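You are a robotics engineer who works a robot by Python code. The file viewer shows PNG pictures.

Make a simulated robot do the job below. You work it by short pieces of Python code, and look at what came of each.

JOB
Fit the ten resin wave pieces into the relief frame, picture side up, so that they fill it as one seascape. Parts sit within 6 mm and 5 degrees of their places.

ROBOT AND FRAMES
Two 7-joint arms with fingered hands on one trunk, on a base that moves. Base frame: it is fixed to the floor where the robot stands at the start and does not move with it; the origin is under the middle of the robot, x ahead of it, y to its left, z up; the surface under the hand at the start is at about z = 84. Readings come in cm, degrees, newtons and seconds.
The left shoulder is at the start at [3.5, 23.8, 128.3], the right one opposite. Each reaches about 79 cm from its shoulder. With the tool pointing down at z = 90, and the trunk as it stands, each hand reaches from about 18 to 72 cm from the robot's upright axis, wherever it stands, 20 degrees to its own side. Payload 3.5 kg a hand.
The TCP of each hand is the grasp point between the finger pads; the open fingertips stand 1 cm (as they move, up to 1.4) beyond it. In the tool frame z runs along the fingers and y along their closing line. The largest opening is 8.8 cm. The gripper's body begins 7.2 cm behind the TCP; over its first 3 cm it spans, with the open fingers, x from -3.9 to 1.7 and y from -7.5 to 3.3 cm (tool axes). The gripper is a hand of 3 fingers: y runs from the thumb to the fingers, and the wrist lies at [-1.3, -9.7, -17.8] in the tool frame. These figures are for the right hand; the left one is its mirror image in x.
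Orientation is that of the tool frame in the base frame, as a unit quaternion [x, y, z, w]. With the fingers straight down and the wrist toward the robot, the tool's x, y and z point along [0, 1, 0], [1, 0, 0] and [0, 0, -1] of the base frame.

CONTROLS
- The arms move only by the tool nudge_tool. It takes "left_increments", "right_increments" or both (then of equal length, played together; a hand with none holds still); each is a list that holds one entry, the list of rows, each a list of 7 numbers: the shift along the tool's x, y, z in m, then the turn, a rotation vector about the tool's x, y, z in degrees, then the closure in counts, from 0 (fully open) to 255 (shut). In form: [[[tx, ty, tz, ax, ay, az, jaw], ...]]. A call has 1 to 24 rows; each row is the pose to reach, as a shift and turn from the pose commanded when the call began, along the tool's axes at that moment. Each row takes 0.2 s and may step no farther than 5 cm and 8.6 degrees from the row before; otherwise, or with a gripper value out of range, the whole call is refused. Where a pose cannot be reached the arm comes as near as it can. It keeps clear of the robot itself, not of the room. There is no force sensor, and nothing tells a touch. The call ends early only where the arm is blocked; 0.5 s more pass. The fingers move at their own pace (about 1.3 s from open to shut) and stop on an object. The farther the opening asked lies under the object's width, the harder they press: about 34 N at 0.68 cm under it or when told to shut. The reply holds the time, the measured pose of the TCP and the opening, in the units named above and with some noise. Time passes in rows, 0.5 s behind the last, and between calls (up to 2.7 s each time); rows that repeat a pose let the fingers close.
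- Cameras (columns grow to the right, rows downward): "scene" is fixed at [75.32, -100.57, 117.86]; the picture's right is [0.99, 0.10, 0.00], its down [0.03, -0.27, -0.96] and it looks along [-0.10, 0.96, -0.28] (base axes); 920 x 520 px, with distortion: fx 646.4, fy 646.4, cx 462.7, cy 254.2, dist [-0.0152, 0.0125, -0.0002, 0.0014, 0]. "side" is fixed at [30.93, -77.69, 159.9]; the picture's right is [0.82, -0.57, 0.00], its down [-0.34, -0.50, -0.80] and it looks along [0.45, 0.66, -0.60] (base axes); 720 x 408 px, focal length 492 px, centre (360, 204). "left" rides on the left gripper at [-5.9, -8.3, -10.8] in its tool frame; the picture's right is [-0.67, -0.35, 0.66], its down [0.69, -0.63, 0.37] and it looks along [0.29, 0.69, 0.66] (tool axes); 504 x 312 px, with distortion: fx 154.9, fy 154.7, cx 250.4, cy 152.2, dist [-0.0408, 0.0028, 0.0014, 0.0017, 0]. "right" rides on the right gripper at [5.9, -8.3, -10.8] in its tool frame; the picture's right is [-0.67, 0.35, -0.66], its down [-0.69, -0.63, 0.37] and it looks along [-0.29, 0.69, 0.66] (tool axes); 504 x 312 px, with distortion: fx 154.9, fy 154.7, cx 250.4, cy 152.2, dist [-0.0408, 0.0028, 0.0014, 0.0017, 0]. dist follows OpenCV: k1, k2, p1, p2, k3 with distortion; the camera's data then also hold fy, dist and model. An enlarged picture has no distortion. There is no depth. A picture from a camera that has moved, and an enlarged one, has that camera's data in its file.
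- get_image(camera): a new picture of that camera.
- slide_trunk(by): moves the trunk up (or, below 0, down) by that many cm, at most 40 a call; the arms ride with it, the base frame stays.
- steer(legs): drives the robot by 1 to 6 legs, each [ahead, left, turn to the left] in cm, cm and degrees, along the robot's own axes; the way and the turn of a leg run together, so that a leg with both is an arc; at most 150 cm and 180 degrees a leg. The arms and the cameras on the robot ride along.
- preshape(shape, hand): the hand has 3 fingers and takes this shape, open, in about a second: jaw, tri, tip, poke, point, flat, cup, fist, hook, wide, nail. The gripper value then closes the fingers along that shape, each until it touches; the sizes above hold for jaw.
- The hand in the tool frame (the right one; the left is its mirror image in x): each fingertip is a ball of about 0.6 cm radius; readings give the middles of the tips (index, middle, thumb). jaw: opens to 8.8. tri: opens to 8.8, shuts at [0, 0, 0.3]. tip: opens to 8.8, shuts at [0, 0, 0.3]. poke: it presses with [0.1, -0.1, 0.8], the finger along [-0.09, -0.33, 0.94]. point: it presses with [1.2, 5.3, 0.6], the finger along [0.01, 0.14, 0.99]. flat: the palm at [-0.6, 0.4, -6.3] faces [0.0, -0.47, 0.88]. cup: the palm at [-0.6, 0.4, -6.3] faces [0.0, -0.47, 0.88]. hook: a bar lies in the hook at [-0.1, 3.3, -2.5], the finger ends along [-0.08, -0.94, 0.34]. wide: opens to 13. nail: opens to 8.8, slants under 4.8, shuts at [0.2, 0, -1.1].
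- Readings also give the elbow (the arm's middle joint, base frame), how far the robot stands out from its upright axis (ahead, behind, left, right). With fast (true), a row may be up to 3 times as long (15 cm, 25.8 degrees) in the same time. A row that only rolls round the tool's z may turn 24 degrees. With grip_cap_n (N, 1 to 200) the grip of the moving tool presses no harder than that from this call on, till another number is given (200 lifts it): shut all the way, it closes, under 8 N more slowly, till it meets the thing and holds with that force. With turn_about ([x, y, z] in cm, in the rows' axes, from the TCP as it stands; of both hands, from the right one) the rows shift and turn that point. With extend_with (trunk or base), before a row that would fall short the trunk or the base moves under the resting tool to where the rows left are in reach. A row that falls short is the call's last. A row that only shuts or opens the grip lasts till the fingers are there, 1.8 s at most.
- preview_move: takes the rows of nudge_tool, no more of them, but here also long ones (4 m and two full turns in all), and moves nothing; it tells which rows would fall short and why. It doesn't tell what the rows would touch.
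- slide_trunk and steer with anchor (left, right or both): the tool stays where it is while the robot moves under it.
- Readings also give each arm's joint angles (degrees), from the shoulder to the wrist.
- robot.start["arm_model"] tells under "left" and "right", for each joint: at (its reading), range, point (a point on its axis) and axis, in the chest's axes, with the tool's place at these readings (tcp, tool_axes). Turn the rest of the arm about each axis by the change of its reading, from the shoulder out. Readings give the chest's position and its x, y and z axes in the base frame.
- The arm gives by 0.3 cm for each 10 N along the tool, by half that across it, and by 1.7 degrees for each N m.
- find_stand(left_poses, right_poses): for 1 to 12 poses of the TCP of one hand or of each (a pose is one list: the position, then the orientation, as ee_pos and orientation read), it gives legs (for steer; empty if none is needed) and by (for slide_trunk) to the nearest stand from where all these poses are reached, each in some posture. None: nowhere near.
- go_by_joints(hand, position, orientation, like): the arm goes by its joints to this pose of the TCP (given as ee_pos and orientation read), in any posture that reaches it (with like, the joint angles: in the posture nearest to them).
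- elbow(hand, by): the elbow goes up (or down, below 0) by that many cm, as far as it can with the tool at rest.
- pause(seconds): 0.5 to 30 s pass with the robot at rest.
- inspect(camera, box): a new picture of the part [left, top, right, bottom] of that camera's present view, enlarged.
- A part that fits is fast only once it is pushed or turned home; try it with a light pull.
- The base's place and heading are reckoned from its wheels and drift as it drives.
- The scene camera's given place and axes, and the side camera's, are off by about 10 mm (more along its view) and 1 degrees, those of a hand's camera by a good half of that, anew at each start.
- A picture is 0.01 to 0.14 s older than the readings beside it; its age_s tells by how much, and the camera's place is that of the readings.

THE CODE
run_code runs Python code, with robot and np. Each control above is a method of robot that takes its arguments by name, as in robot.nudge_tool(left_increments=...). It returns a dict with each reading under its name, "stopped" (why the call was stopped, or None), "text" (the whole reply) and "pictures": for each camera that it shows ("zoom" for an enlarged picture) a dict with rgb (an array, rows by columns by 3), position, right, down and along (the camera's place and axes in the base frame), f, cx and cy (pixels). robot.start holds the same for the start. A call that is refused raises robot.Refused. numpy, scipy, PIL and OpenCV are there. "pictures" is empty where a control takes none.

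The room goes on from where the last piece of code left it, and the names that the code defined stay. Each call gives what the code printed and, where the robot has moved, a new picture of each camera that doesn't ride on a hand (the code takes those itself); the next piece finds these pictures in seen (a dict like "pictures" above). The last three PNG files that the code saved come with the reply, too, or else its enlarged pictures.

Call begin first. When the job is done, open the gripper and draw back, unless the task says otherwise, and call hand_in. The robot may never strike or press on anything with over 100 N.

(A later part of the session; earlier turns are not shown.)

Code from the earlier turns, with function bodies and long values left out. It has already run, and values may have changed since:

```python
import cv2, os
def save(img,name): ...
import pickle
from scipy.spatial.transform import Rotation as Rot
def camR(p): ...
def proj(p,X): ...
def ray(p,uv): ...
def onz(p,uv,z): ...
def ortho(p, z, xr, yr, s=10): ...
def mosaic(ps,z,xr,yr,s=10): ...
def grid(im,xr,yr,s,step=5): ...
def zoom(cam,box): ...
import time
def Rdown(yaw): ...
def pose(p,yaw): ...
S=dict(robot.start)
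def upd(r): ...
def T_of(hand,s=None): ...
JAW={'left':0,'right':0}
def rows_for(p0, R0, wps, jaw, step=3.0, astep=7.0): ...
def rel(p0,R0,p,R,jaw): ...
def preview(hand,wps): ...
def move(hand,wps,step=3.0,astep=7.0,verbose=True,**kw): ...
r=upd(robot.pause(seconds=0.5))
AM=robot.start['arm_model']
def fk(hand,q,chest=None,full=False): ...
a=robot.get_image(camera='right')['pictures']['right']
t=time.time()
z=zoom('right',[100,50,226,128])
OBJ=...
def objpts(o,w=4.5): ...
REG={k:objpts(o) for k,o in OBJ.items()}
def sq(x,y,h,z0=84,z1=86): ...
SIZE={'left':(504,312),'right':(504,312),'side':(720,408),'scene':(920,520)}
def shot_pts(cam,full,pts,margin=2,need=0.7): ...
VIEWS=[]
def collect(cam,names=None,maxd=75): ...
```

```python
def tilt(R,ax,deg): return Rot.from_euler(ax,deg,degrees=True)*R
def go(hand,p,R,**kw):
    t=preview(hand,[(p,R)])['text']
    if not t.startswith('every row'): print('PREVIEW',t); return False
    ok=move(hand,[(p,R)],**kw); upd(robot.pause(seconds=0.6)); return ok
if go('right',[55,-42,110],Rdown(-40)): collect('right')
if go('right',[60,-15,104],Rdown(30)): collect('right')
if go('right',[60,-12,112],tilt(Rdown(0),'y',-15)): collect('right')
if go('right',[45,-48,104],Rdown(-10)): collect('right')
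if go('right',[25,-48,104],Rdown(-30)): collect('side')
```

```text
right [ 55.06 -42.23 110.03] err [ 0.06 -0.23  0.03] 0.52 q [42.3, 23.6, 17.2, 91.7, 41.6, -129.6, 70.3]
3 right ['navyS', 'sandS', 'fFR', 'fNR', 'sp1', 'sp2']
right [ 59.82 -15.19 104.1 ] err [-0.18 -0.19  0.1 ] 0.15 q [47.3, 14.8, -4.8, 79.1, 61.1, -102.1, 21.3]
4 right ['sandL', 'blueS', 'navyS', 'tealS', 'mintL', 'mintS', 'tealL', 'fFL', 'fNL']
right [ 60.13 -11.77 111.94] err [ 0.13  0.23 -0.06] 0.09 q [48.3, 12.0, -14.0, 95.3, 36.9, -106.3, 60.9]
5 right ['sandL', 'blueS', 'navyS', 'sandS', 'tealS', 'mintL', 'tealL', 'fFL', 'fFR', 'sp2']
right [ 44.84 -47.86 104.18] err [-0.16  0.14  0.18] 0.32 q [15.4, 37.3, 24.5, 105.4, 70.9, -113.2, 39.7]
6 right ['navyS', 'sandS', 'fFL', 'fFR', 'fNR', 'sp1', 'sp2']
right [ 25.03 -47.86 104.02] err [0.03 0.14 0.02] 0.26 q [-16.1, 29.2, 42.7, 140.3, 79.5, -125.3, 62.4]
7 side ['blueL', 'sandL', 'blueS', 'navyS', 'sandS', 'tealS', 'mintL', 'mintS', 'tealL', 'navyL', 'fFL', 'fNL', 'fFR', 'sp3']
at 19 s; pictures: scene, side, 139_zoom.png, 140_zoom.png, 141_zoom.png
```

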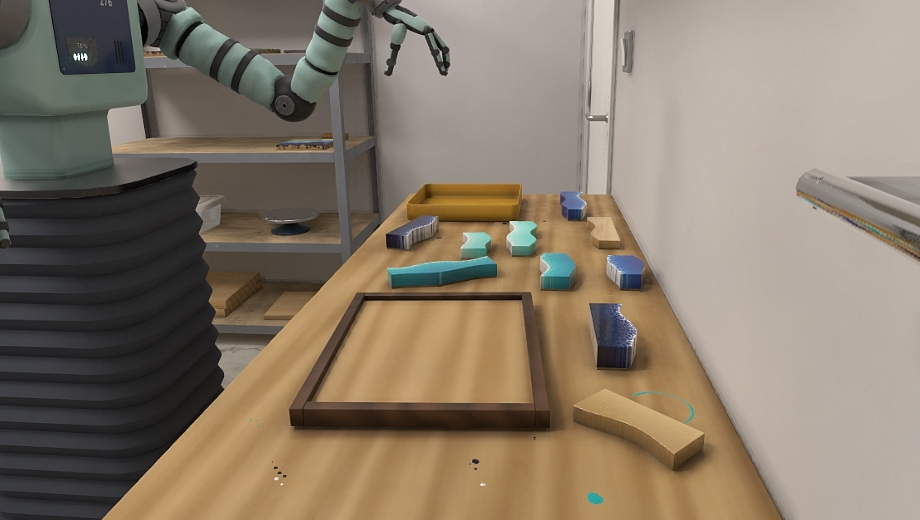

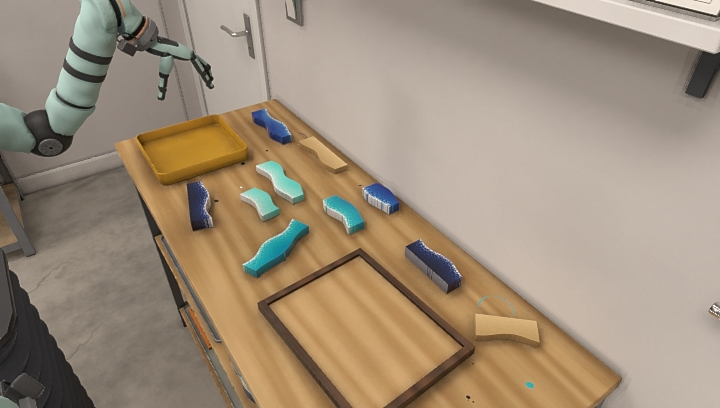

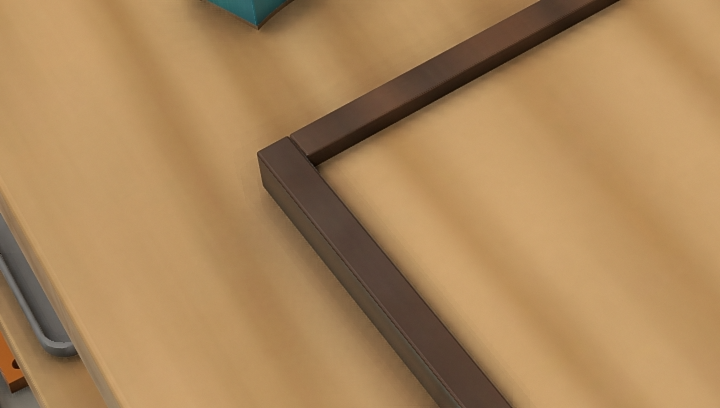

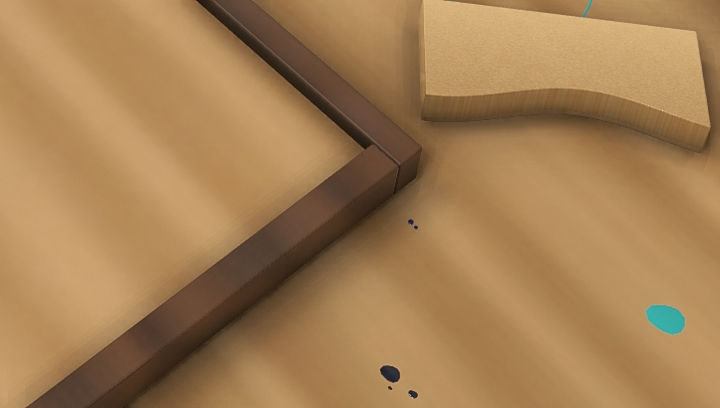

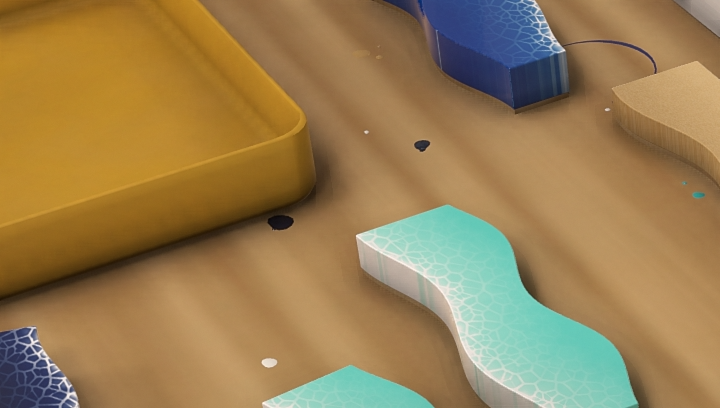

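```python
if go('left',[58,42,108],Rdown(10)): collect('left')
if go('left',[58,35,108],Rdown(50)): collect('left')
if go('left',[60,15,105],Rdown(-25)): collect('left')
if go('left',[60,25,112],tilt(Rdown(10),'y',-15)): collect('left')
pickle.dump(VIEWS,open('views.pkl','wb'))
ims=[v['full']['rgb'] for v in VIEWS if v['cam'] in('left','right')]
while len(ims)%3: ims.append(ims[0]*0)
save(np.vstack([np.hstack(ims[i:i+3]) for i in range(0,len(ims),3)]),'h.png')
```

```text
left [ 57.95  42.17 108.11] err [-0.05  0.17  0.11] 0.32 q [41.0, 34.6, 11.5, 81.0, 58.8, -108.3, 39.5]
8 left ['blueL', 'sandL', 'mintL', 'mintS', 'sp3']
left [ 57.95  34.96 108.08] err [-0.05 -0.04  0.08] 0.5 q [46.8, 16.8, 8.0, 84.3, 31.3, -130.2, 87.6]
9 left ['blueL', 'sandL', 'mintL', 'sp3']
left [ 60.09  14.97 104.88] err [ 0.09 -0.03 -0.12] 0.13 q [48.2, 17.0, -8.2, 80.1, 60.8, -101.8, 28.9]
10 left ['blueS', 'navyS', 'tealS', 'mintL', 'mintS', 'tealL', 'fFL', 'fNL', 'sp3']
left [ 59.82  25.08 112.01] err [-0.18  0.08  0.01] 0.47 q [41.7, 20.0, -0.9, 99.1, 41.0, -106.1, 56.8]
11 left ['blueL', 'sandL', 'blueS', 'tealS', 'mintL', 'mintS', 'sp3']
at 30 s; pictures: scene, side, h.png
```

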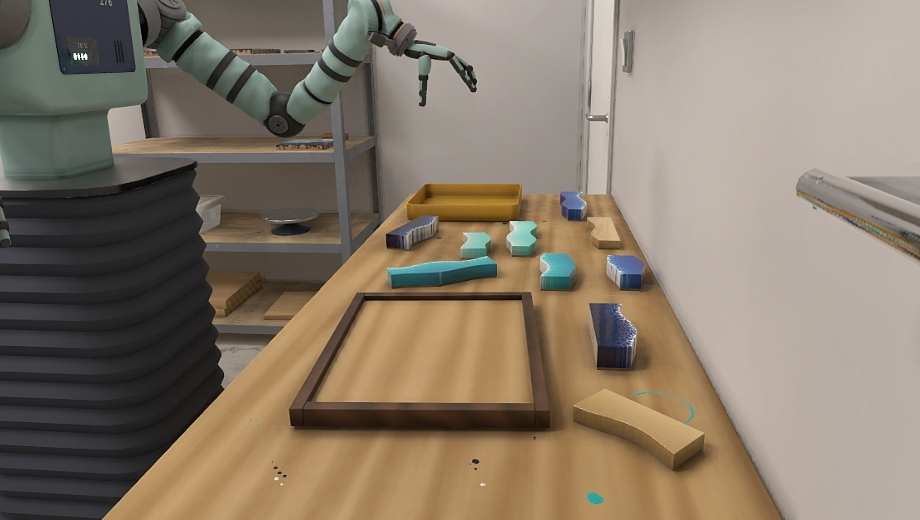

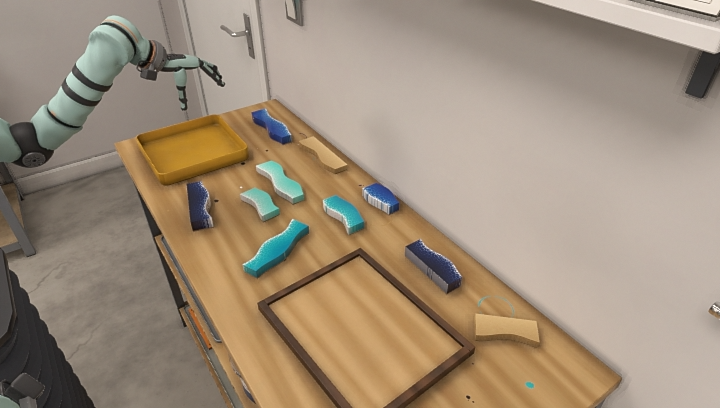

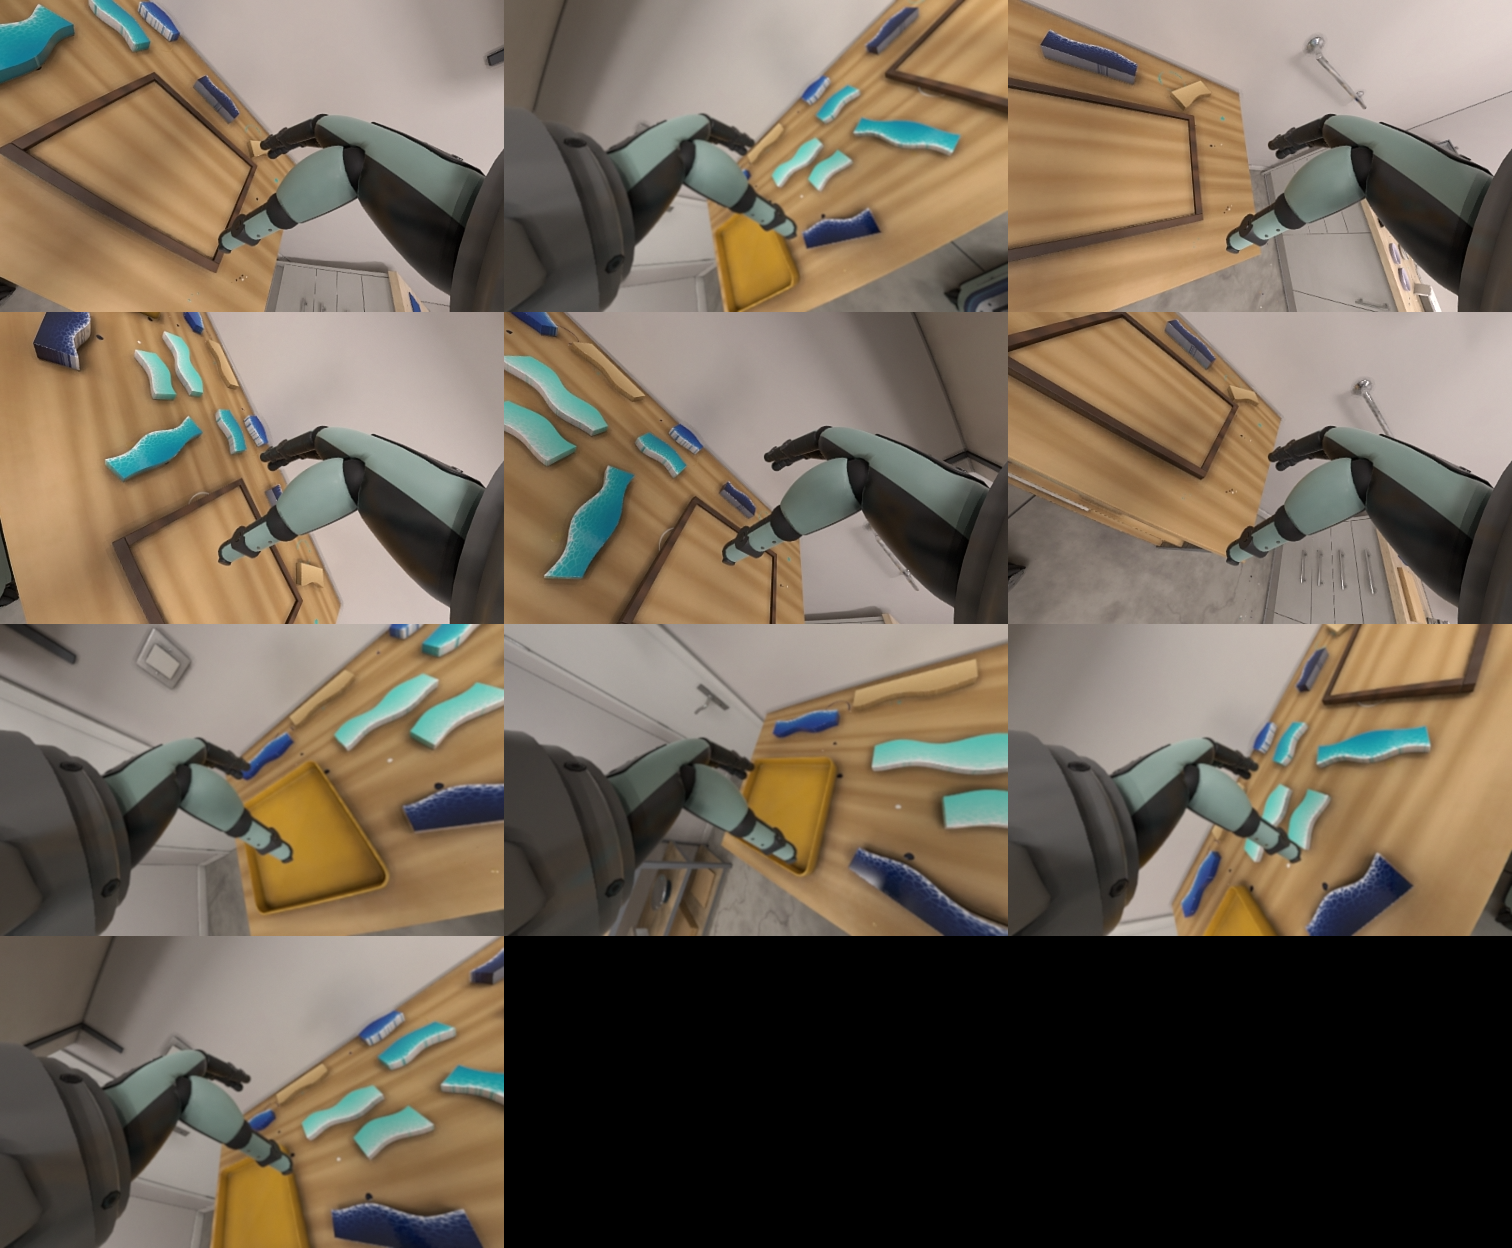

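```python
def uvframe(a): 
    u=np.array([-np.sin(np.radians(a)),np.cos(np.radians(a))]); v=np.array([u[1],-u[0]]); return u,v
def patchP(c,a,hl,hw,z,s):
    # columns run along -u (to the right = -y for a=0), rows along -v (down = -x)
    u,v=uvframe(a); cu=hl-(np.arange(int(2*hl*s))+.5)/s; cv=hw-(np.arange(int(2*hw*s))+.5)/s
    P=np.array(c)[None,None,:2]+cu[None,:,None]*u+cv[:,None,None]*v
    return np.concatenate([P,np.full(P.shape[:2]+(1,),z)],-1)
def sample(p,P):
    uv=proj(p,P).astype(np.float32)
    im=cv2.remap(p['rgb'],uv[...,0]-.5,uv[...,1]-.5,cv2.INTER_CUBIC,borderValue=0)
    h,w=p['rgb'].shape[:2]
    m=(uv[...,0]>=2)&(uv[...,0]<w-2)&(uv[...,1]>=2)&(uv[...,1]<h-2)
    im[~m]=0
    return im,m
H0={'sand':85.8,'mint':86.2,'teal':86.6,'blue':87.0,'navy':87.3}
def sheet(names,camf=lambda V,t:t,s=12,hl=12,hw=5.5):
    rows=[]
    for k in names:
        o=OBJ[k]; ims=[]
        for i,V in enumerate(VIEWS):
            if k in V['tiles']:
                im,m=sample(camf(V,V['tiles'][k]),patchP(o[:2],o[3],hl,hw,H0[k[:4]],s)); cv2.putText(im,'%s %d'%(k,i),(2,12),0,0.45,(255,255,255),1); ims.append(im)
        rows+=ims
    n=5
    while len(rows)%n: rows.append(rows[0]*0)
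    return np.vstack([np.hstack(rows[i:i+n]) for i in range(0,len(rows),n)])
save(sheet(['blueL','sandL','blueS','navyS','sandS']),'a.png'); save(sheet(['tealS','mintL','mintS','tealL','navyL']),'b.png')
```

```text
at 30 s; pictures: a.png, b.png
```

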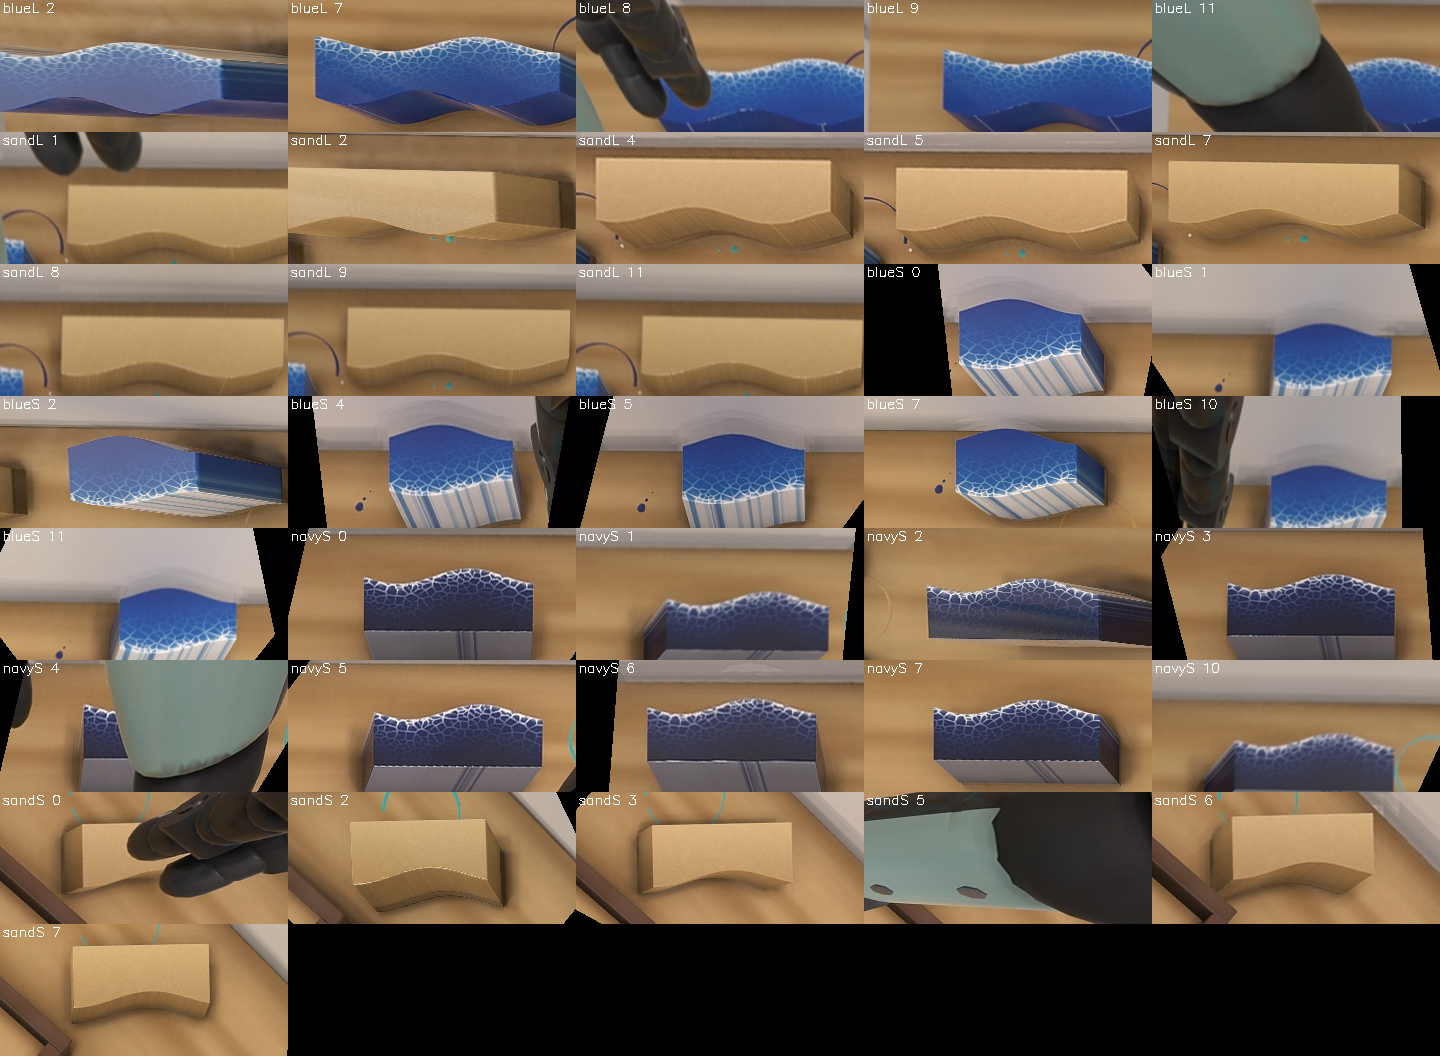

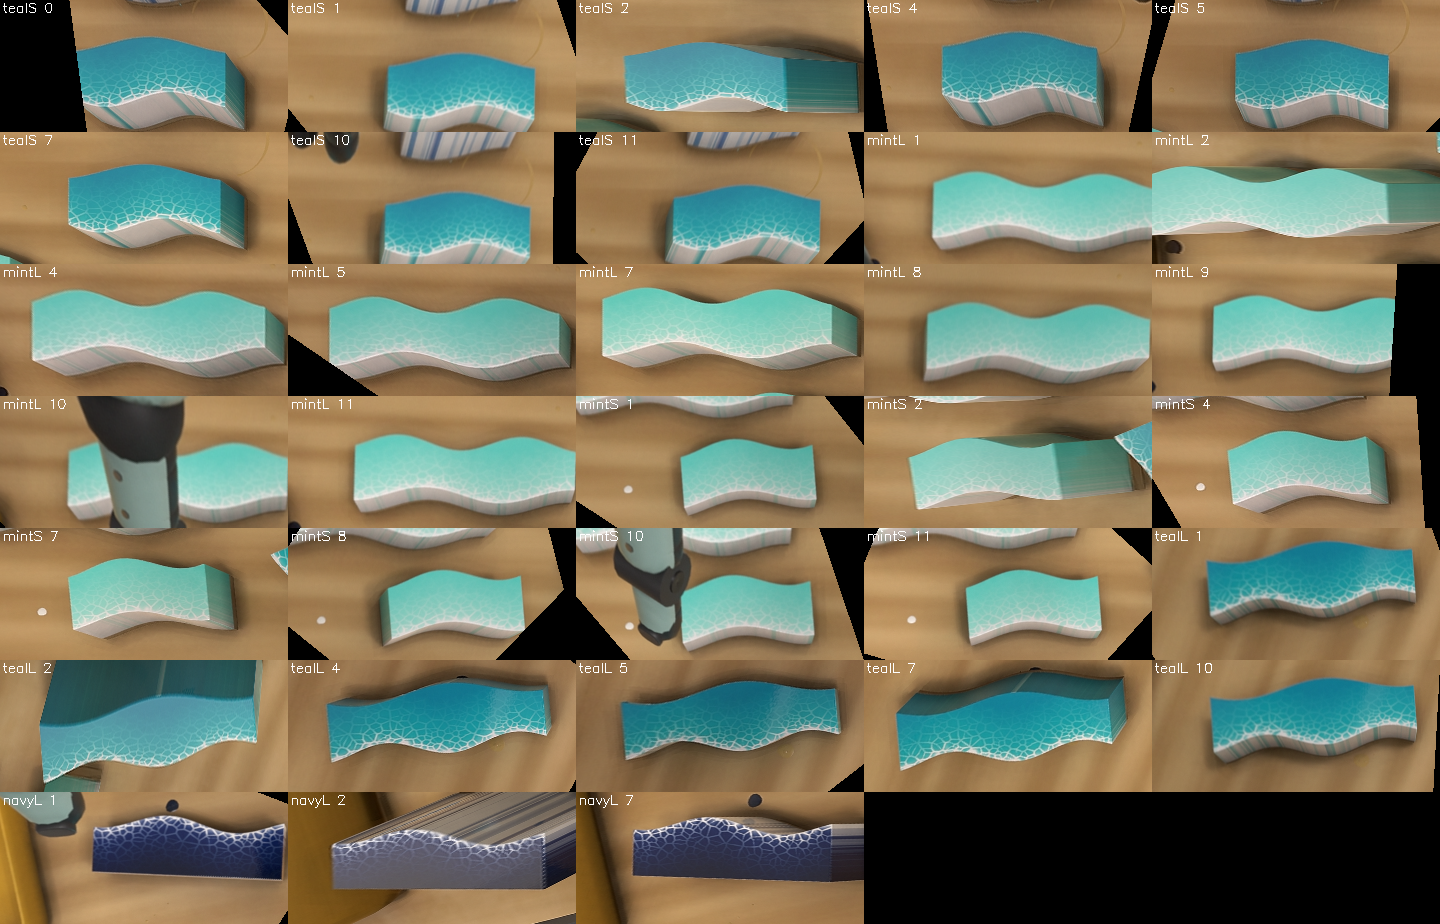

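```python
sift=cv2.SIFT_create(contrastThreshold=0.01)
def prep(im):
    g=im[...,0].astype(np.float32)
    b=cv2.GaussianBlur(g,(0,0),1.2)-cv2.GaussianBlur(g,(0,0),7)
    n=np.sqrt(cv2.GaussianBlur(b*b,(0,0),12))+2.0
    return b/n
def feats(im,m):
    g=np.clip(128+55*prep(im),0,255).astype(np.uint8)
    kp=sift.detect(g,cv2.erode(m.astype(np.uint8),np.ones((15,15))))
    seen_=set(); k2=[]
    for k in kp:
        key=(round(k.pt[0]),round(k.pt[1]))
        if key in seen_ or k.size>14: continue
        seen_.add(key); k2.append(cv2.KeyPoint(k.pt[0],k.pt[1],max(k.size,4),0))
    return sift.compute(g,k2)
def lookup(P,pt):
    return np.array([cv2.remap(P[...,i].astype(np.float32),np.float32([[pt[0]]]),np.float32([[pt[1]]]),cv2.INTER_LINEAR)[0,0] for i in range(3)],float)
TR={}  # (name,idx)-> list of (view, tile, uv)
s=30
for k,o in OBJ.items():
    if k.startswith('sand'): continue
    P=patchP(o[:2],o[3],17,8,H0[k[:4]],s)
    im0,m0=sample(VIEWS[7]['tiles'][k],P); k0,d0=feats(im0,m0); out=[]
    for i,V in enumerate(VIEWS):
        if i==7 or k not in V['tiles']: continue
        im,m=sample(V['tiles'][k],P); k1,d1=feats(im,m)
        ms=cv2.BFMatcher().knnMatch(d0,d1,k=2); g=[a for a,b in ms if a.distance<0.8*b.distance]
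        if len(g)<8: out.append((i,0)); continue
        A=np.float32([k0[a.queryIdx].pt for a in g]); B=np.float32([k1[a.trainIdx].pt for a in g])
        M,inl=cv2.estimateAffine2D(A,B,method=cv2.RANSAC,ransacReprojThreshold=1.5,maxIters=5000)
        n=int(inl.sum()); out.append((i,n))
        if n<12 or np.abs(M[:,:2]-np.eye(2)).max()>0.15: continue
        for a,ok,pa,pb in zip(g,inl.ravel(),A,B):
            if not ok: continue
            key=(k,a.queryIdx)
            if key not in TR: TR[key]=[(7,k,proj(VIEWS[7]['tiles'][k],lookup(P,pa)[None])[0])]
            TR[key].append((i,k,proj(V['tiles'][k],lookup(P,pb)[None])[0]))
    print(k,out)
print(len(TR))
ims=[]
for k,c,h in[('sp1',(55,-52),6),('sp2',(76,-52),10),('sp3',(75,37),10)]:
    for i,V in enumerate(VIEWS):
        kk=k if k in V['tiles'] else ('fFR' if (k=='sp2' and i==7) else None)
        if kk:
            im,m=sample(V['tiles'][kk],patchP(c,0,h,h,84,150/h)); cv2.putText(im,'%s %d'%(k,i),(2,12),0,0.45,(255,255,255),1); ims.append(im)
while len(ims)%5: ims.append(ims[0]*0)
save(np.vstack([np.hstack(ims[i:i+5]) for i in range(0,len(ims),5)]),'a.png')
```

```text
blueL [(2, 144), (8, 80), (9, 253), (11, 59)]
blueS [(0, 294), (1, 99), (2, 266), (4, 285), (5, 300), (10, 77), (11, 119)]
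navyS [(0, 446), (1, 78), (2, 289), (3, 401), (4, 64), (5, 454), (6, 297), (10, 26)]
tealS [(0, 371), (1, 181), (2, 298), (4, 379), (5, 377), (10, 178), (11, 212)]
mintL [(1, 235), (2, 301), (4, 363), (5, 330), (8, 186), (9, 263), (10, 84), (11, 279)]
mintS [(1, 270), (2, 275), (4, 445), (8, 238), (10, 191), (11, 312)]
tealL [(1, 292), (2, 288), (4, 392), (5, 349), (10, 293)]
navyL [(1, 357), (2, 254)]
4225
at 30 s; pictures: a.png
```

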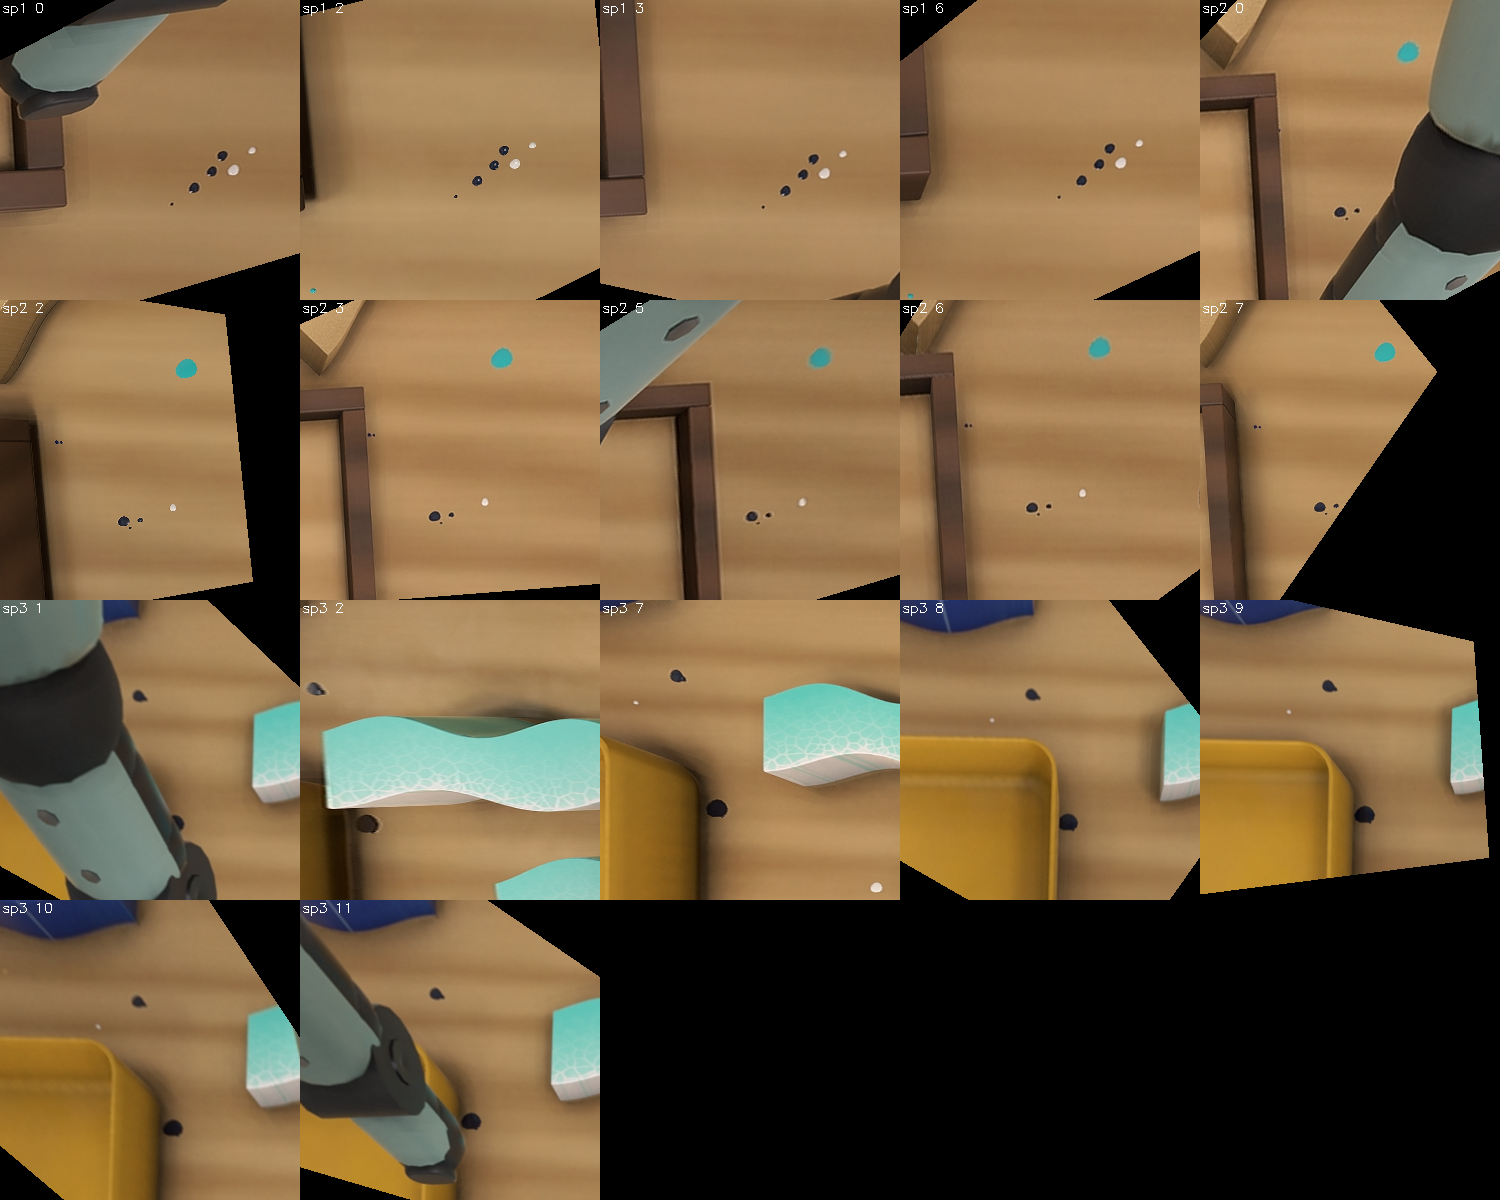

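```python
from scipy.optimize import least_squares
from scipy.sparse import lil_matrix
man={'sp1':{0:dict(A=(194,187),C=(222,155),D=(233,170)),2:dict(A=(477,181),C=(504,150),D=(515,164)),3:dict(A=(785,191),C=(813,159),D=(824,174)),6:dict(A=(1081,181),C=(1109,148),D=(1120,163))},
'sp2':{0:dict(T=(1408,52),K=(1340,212)),2:dict(T=(186,368),K=(124,521),W=(173,508)),3:dict(T=(502,358),K=(434,516),W=(485,502)),5:dict(T=(820,357),K=(752,517),W=(802,502)),6:dict(T=(1099,348),K=(1032,508),W=(1082,493)),7:dict(T=(1385,352),K=(1320,507))},
'sp3':{1:dict(P=(139,696)),2:dict(P=(316,689),Q=(367,824)),7:dict(P=(677,676),Q=(717,808)),8:dict(P=(1032,694),Q=(1069,822)),9:dict(P=(1329,686),Q=(1365,815)),10:dict(P=(138,1001),Q=(173,1128)),11:dict(P=(436,994),Q=(471,1122))}}
def blob(t,X,rad):
    P=patchP(X,0,rad,rad,X[2],60); im,m=sample(t,P); f=im.astype(float)
    bg=np.median(np.concatenate([f[0],f[-1],f[:,0],f[:,-1]]),0); d=np.linalg.norm(f-bg,axis=-1)
    n=d.shape[0]//2; pk=np.median(d[n-5:n+5,n-5:n+5])
    nl,lab=cv2.connectedComponents((d>0.5*pk).astype(np.uint8)); l=np.bincount(lab[n-4:n+4,n-4:n+4].ravel()).argmax()
    from scipy.ndimage import binary_fill_holes
    mm=binary_fill_holes(lab==l); return P[mm].mean(0)
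SP={}
for k,c,h in[('sp1',(55,-52),6),('sp2',(76,-52),10),('sp3',(75,37),10)]:
    P=patchP(c,0,h,h,84,150/h)
    for i,d in man[k].items():
        kk=k if k in VIEWS[i]['tiles'] else 'fFR'; t=VIEWS[i]['tiles'][kk]
        for nm,(u,v) in d.items():
            X=P[v%300,u%300]; X2=blob(t,X,1.0 if nm in 'TQP' else 0.5)
            if np.linalg.norm(X2-X)>0.15: print('moved',k,i,nm,X2-X); X2=X
            SP.setdefault(('table',nm),[]).append((i,kk,proj(t,X2[None])[0]))
rng=np.random.default_rng(0)
sel={}
for k in OBJ:
    ks=[q for q in TR if q[0]==k]
    chosen=set()
    for i in range(len(VIEWS)):
        c=[q for q in ks if any(o[0]==i for o in TR[q])]
        if not c or i==7: continue
        c.sort(key=lambda q:-len(TR[q])+rng.random()*3); chosen|=set(c[:14])
    for q in chosen: sel[q]=TR[q]
sel.update(SP)
keys=list(sel); groups=['table','mint','teal','blue','navy']; cams=['scene','side','left','right']
gid=np.array([0 if q[0]=='table' else groups.index(q[0][:4]) for q in keys])
obs=[(j,i,tk,uv) for j,q in enumerate(keys) for (i,tk,uv) in sel[q]]
oj=np.array([o[0] for o in obs]); ov=np.array([o[1] for o in obs])
on=np.array([[(o[3][0]-VIEWS[o[1]]['tiles'][o[2]]['cx'])/VIEWS[o[1]]['tiles'][o[2]]['f'],(o[3][1]-VIEWS[o[1]]['tiles'][o[2]]['cy'])/VIEWS[o[1]]['tiles'][o[2]]['f']] for o in obs])
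ow=np.array([VIEWS[o[1]]['tiles'][o[2]]['f']*(3 if keys[o[0]][0]=='table' else 1) for o in obs])
Z0=np.array([84,86.2,86.6,87,87.3])
X0=np.array([onz(VIEWS[sel[q][0][0]]['tiles'][sel[q][0][1]],sel[q][0][2][None],Z0[g])[0,:2] for q,g in zip(keys,gid)])
NV=len(VIEWS)
def corr(p,d):
    R=camR(p); q=dict(p); q['position']=np.asarray(p['position'])+R.T@d[:3]
    R2=Rot.from_rotvec(np.radians(d[3:6])).as_matrix()@R; q['right'],q['down'],q['along']=R2; return q
def unpack(x): return x[:24].reshape(4,6),x[24:24+6*NV].reshape(NV,6),x[24+6*NV:29+6*NV],x[29+6*NV:].reshape(-1,2)
def res(x,sv=(0.05,0.05)):
    C,Dv,Z,XY=unpack(x); r=np.zeros((len(obs),2)); X=np.c_[XY,Z[gid]]
    for i,V in enumerate(VIEWS):
        m=ov==i; p=corr(list(V['tiles'].values())[0],C[cams.index(V['cam'])]+Dv[i])
        c=(X[oj[m]]-p['position'])@camR(p).T; r[m]=(c[:,:2]/c[:,2:]-on[m])*ow[m,None]
    pw=np.array([[1/sv[0]]*3+[1/sv[1]]*3 if V['cam'] in('left','right') else [1e3]*6 for V in VIEWS])
    return np.r_[r.ravel(),(Dv*pw).ravel(),(C/2).ravel()]
x0=np.r_[np.zeros(24+6*NV),Z0,X0.ravel()]
J=lil_matrix((2*len(obs)+6*NV+24,len(x0)),dtype=int)
for n,(j,i,_,_) in enumerate(obs):
    c=cams.index(VIEWS[i]['cam'])
    for rr in(2*n,2*n+1):
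        J[rr,6*c:6*c+6]=1; J[rr,24+6*i:30+6*i]=1; J[rr,24+6*NV+gid[j]]=1; J[rr,29+6*NV+2*j:31+6*NV+2*j]=1
for n in range(6*NV): J[2*len(obs)+n,24+n]=1
for n in range(24): J[2*len(obs)+6*NV+n,n]=1
from scipy.optimize._numdiff import approx_derivative, group_columns
Jc=J.tocsr(); grp=group_columns(Jc)
def gn(fun,x,Jc,grp,nobs,it=12):
    for _ in range(it):
        r=fun(x); Jm=approx_derivative(fun,x,method='2-point',abs_step=1e-5,sparsity=(Jc,grp)).toarray()
        w=np.ones(len(r)); w[:nobs]=1/np.sqrt(1+(r[:nobs]/1.5)**2)**.5
        A=Jm*w[:,None]; dx=np.linalg.solve(A.T@A+1e-9*np.eye(len(x)),-A.T@(r*w)); x=x+dx
        if np.abs(dx).max()<1e-4: break
    return x,np.linalg.inv(A.T@A)
x,cov=gn(res,x0,Jc,grp,2*len(obs))
np.set_printoptions(precision=3,suppress=True,linewidth=160)
C,Dv,Z,XY=unpack(x); r=res(x)[:2*len(obs)].reshape(-1,2)
print(len(obs),'rms',r.std()); print(C); print(np.sqrt(np.diag(cov))[:24].reshape(4,6)); print(Dv); print(Z)
for i in range(NV): print(i,VIEWS[i]['cam'],(ov==i).sum(),r[ov==i].std().round(2))
```

```text
moved sp3 2 Q [0.00130966 0.2996207  0.        ]
moved sp3 7 Q [0.00187195 0.32316875 0.        ]
moved sp3 9 Q [0.03115176 0.21095303 0.        ]
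moved sp3 10 Q [0.03224548 0.35491071 0.        ]
moved sp3 11 Q [0.1842518  0.23408241 0.        ]
2256 rms 0.19739788684582435
[[ 0.27  -0.544  0.333  0.693  0.205 -1.114]
 [-0.421  0.683  0.814  0.343 -0.141 -0.281]
 [-0.368  0.432 -0.181  0.112  0.651  0.094]
 [-0.577  0.218  0.982  0.372  0.23  -0.216]]
[[0.142 0.173 0.145 0.008 0.069 0.022]
 [0.115 0.156 0.151 0.02  0.059 0.045]
 [0.12  0.08  0.123 0.057 0.05  0.052]
 [0.124 0.089 0.118 0.058 0.045 0.051]]
[[ 0.008  0.023  0.023  0.023 -0.004 -0.029]
 [-0.007  0.039  0.016  0.051 -0.027 -0.02 ]
 [ 0.    -0.     0.     0.     0.    -0.   ]
 [ 0.032  0.002  0.009 -0.001 -0.021  0.03 ]
 [-0.044  0.027 -0.037  0.002  0.042 -0.068]
 [-0.016  0.025 -0.007  0.025  0.013  0.079]
 [ 0.021 -0.077  0.013 -0.048 -0.03  -0.013]
 [-0.     0.     0.     0.    -0.    -0.   ]
 [ 0.05  -0.006  0.004  0.002  0.005  0.003]
 [ 0.029 -0.017  0.038 -0.023 -0.023 -0.048]
 [-0.027  0.031 -0.044 -0.013 -0.004  0.024]
 [-0.045 -0.046 -0.014 -0.017  0.049  0.041]]
[84.007 86.101 86.406 86.703 87.003]
0 right 124 0.17
1 left 281 0.21
2 scene 326 0.25
3 right 50 0.22
4 right 244 0.17
5 right 221 0.17
6 right 49 0.18
7 side 342 0.16
8 left 124 0.23
9 left 69 0.24
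10 left 228 0.19
11 left 198 0.19
at 30 s; pictures: none, as the robot has not moved
```

```python
CAL={c:C[i].copy() for i,c in enumerate(cams)}
for i,V in enumerate(VIEWS):
    V['ct']={k:corr(t,CAL[V['cam']]+Dv[i]) for k,t in V['tiles'].items()}
HT={'sand':1.8,'mint':2.1,'teal':2.4,'blue':2.7,'navy':3.0}; ZT=84.0
LM={q[1]:np.r_[XY[j],Z[0]] for j,q in enumerate(keys) if q[0]=='table'}; print(LM)
BAD={('blueL',8),('blueL',11),('navyS',4),('sandS',0),('sandS',5),('mintL',10),('mintS',10)}
ims=[]
for k,o in OBJ.items():
    P=patchP(o[:2],o[3],13,4.5,ZT+HT[k[:4]],28); st=[]
    for i,V in enumerate(VIEWS):
        if k in V['ct'] and (k,i) not in BAD:
            im,m=sample(V['ct'][k],P); f=im.astype(float); f[~m]=np.nan; st.append(f)
    im=np.nan_to_num(np.nanmean(st,0)).astype(np.uint8); cv2.putText(im,k,(2,14),0,0.5,(255,255,255),1); ims.append(im)
save(np.vstack([np.hstack(ims[i:i+2]) for i in range(0,10,2)]),'a.png'); print(ims[0].shape)
```

```text
{'A': array([ 53.349, -52.815,  84.007]), 'C': array([ 54.576, -53.895,  84.007]), 'D': array([ 54.017, -54.319,  84.007]), 'T': array([ 81.035, -54.853,  84.007]), 'K': array([ 70.955, -50.517,  84.007]), 'W': array([ 71.846, -53.745,  84.007]), 'P': array([78.75 , 39.07 , 84.007]), 'Q': array([70.133, 36.588, 84.007])}
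(252, 728, 3)
at 30 s; pictures: a.png
```

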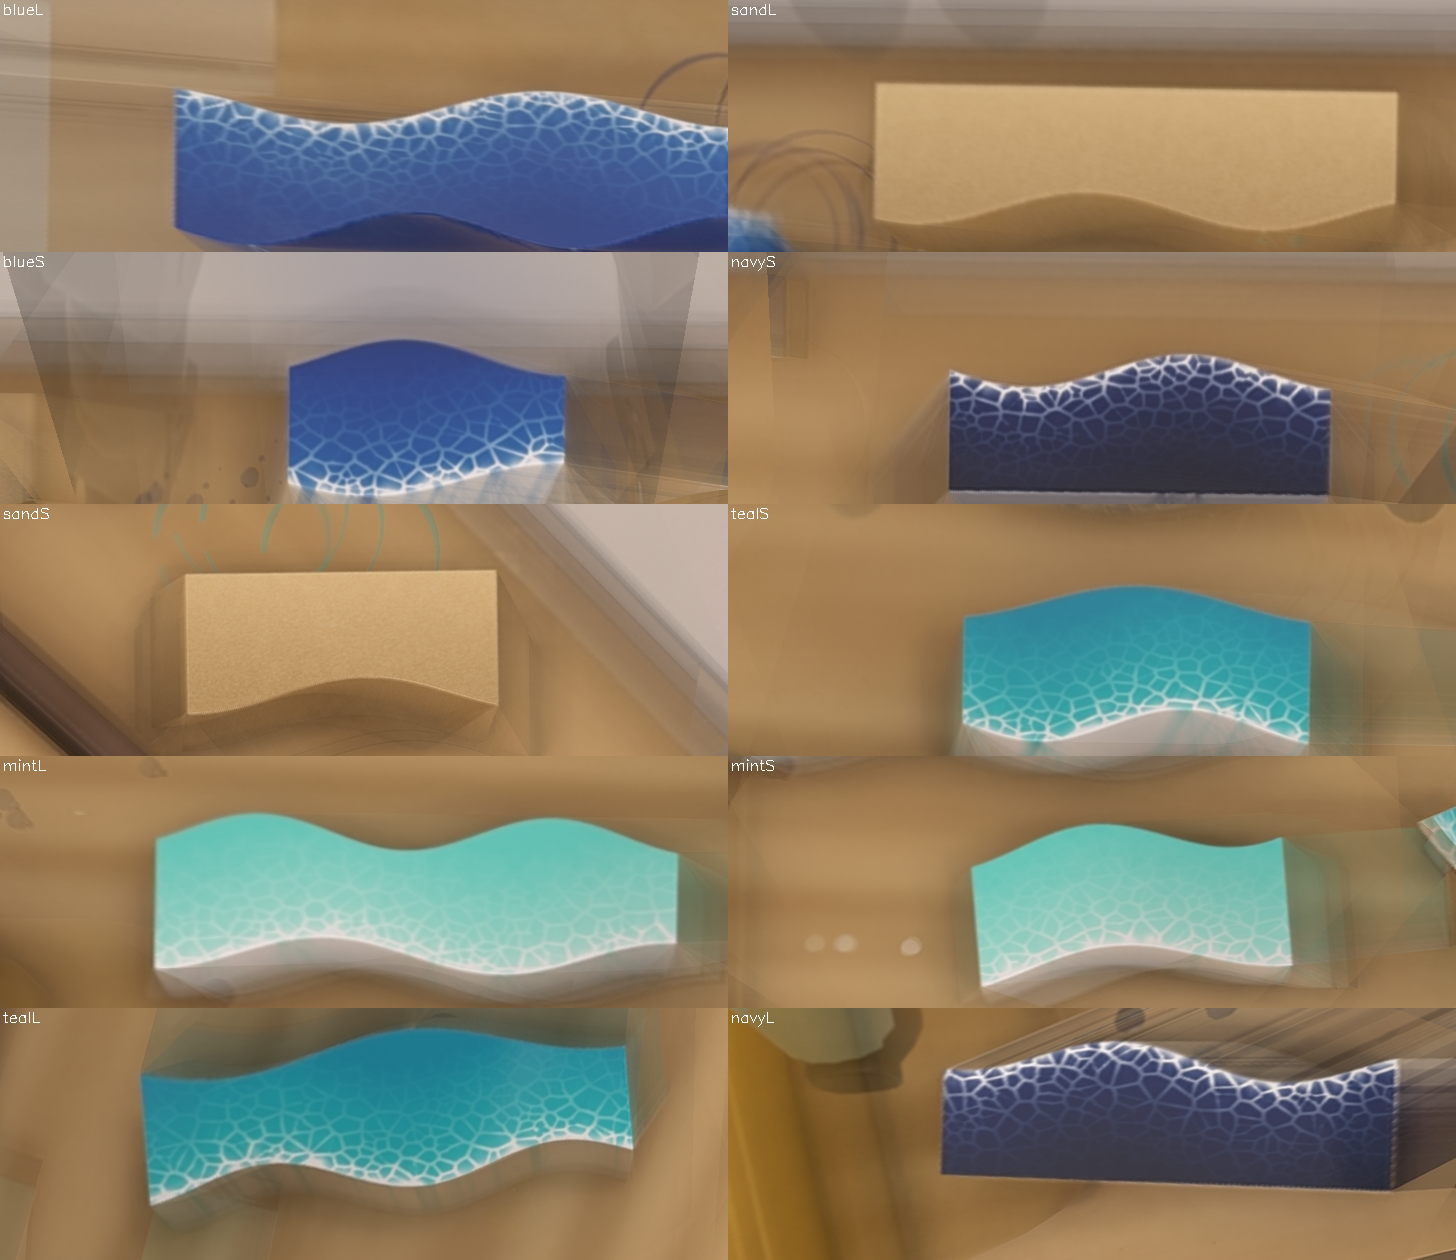

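```python
cn={'blueL':[(175,89),(737,128),(736,215),(175,227)],'sandL':[(148,83),(669,92),(668,204),(147,218)],'blueS':[(290,115),(566,125),(565,210),(288,231)],
'navyS':[(222,118),(602,139),(601,242),(221,239)],'sandS':[(186,71),(496,66),(498,201),(188,210)],'tealS':[(236,113),(583,119),(581,240),(234,219)],
'mintL':[(157,83),(678,98),(677,188),(154,212)],'mintS':[(243,112),(555,81),(564,209),(253,232)],'tealL':[(141,67),(626,38),(634,141),(150,197)],'navyL':[(217,64),(670,51),(665,182),(213,165)]}
flip={'blueL','sandL','navyS','sandS','navyL'}
# piece frame: X = toward the deep water, Y = along the band (left); pose = (x,y,yaw)
def R2(a): a=np.radians(a); return np.array([[np.cos(a),-np.sin(a)],[np.sin(a),np.cos(a)]])
PP={}
for k,o in OBJ.items():
    u,v=uvframe(o[3]); W=np.array([np.array(o[:2])+(364-a)/28*u+(126-b)/28*v for a,b in cn[k]])
    d=(W[0]-W[3])+(W[1]-W[2]); yaw=np.degrees(np.arctan2(d[1],d[0]))
    if k in('sandL','sandS'): d=W[0]-W[1]; yaw=np.degrees(np.arctan2(d[1],d[0]))-90
    if k in('navyL','navyS'): d=W[3]-W[2]; yaw=np.degrees(np.arctan2(d[1],d[0]))-90
    if k in flip: yaw+=180
    PP[k]=np.r_[W.mean(0),(yaw+180)%360-180]; print(k,PP[k])
def meanimg(k,pose,s=40,hl=11.5,hw=4,skip=()):
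    P=patchP(pose[:2],pose[2],hl,hw,ZT+HT[k[:4]],s); st=[]
    for i,V in enumerate(VIEWS):
        if k in V['ct'] and (k,i) not in BAD and i not in skip:
            im,m=sample(V['ct'][k],P); f=im.astype(float); f[~m]=np.nan; st.append(f)
    return np.nan_to_num(np.nanmean(st,0))
MI={k:meanimg(k,PP[k]) for k in OBJ}
order=['navyL','navyS','blueL','blueS','tealL','tealS','mintL','mintS','sandL','sandS']
ims=[]
for k in order:
    im=MI[k].astype(np.uint8).copy(); cv2.putText(im,k,(2,14),0,0.5,(255,255,255),1); ims.append(im)
save(cv2.resize(np.vstack([np.hstack(ims[i:i+2]) for i in range(0,10,2)]),None,fx=.75,fy=.75,interpolation=cv2.INTER_AREA),'a.png')
```

```text
blueL [ 85.616  48.723 179.745]
sandL [ 90.17   26.429 179.01 ]
blueS [90.72  -0.259 -0.855]
navyS [ 85.411 -25.196 179.548]
sandS [  85.667  -45.222 -134.076]
tealS [79.63   0.411 -1.01 ]
mintL [73.812 21.125 -1.046]
mintS [65.139 15.58   4.381]
tealL [ 61.362  -1.08  -67.827]
navyL [ 52.696  23.232 163.846]
at 30 s; pictures: a.png
```

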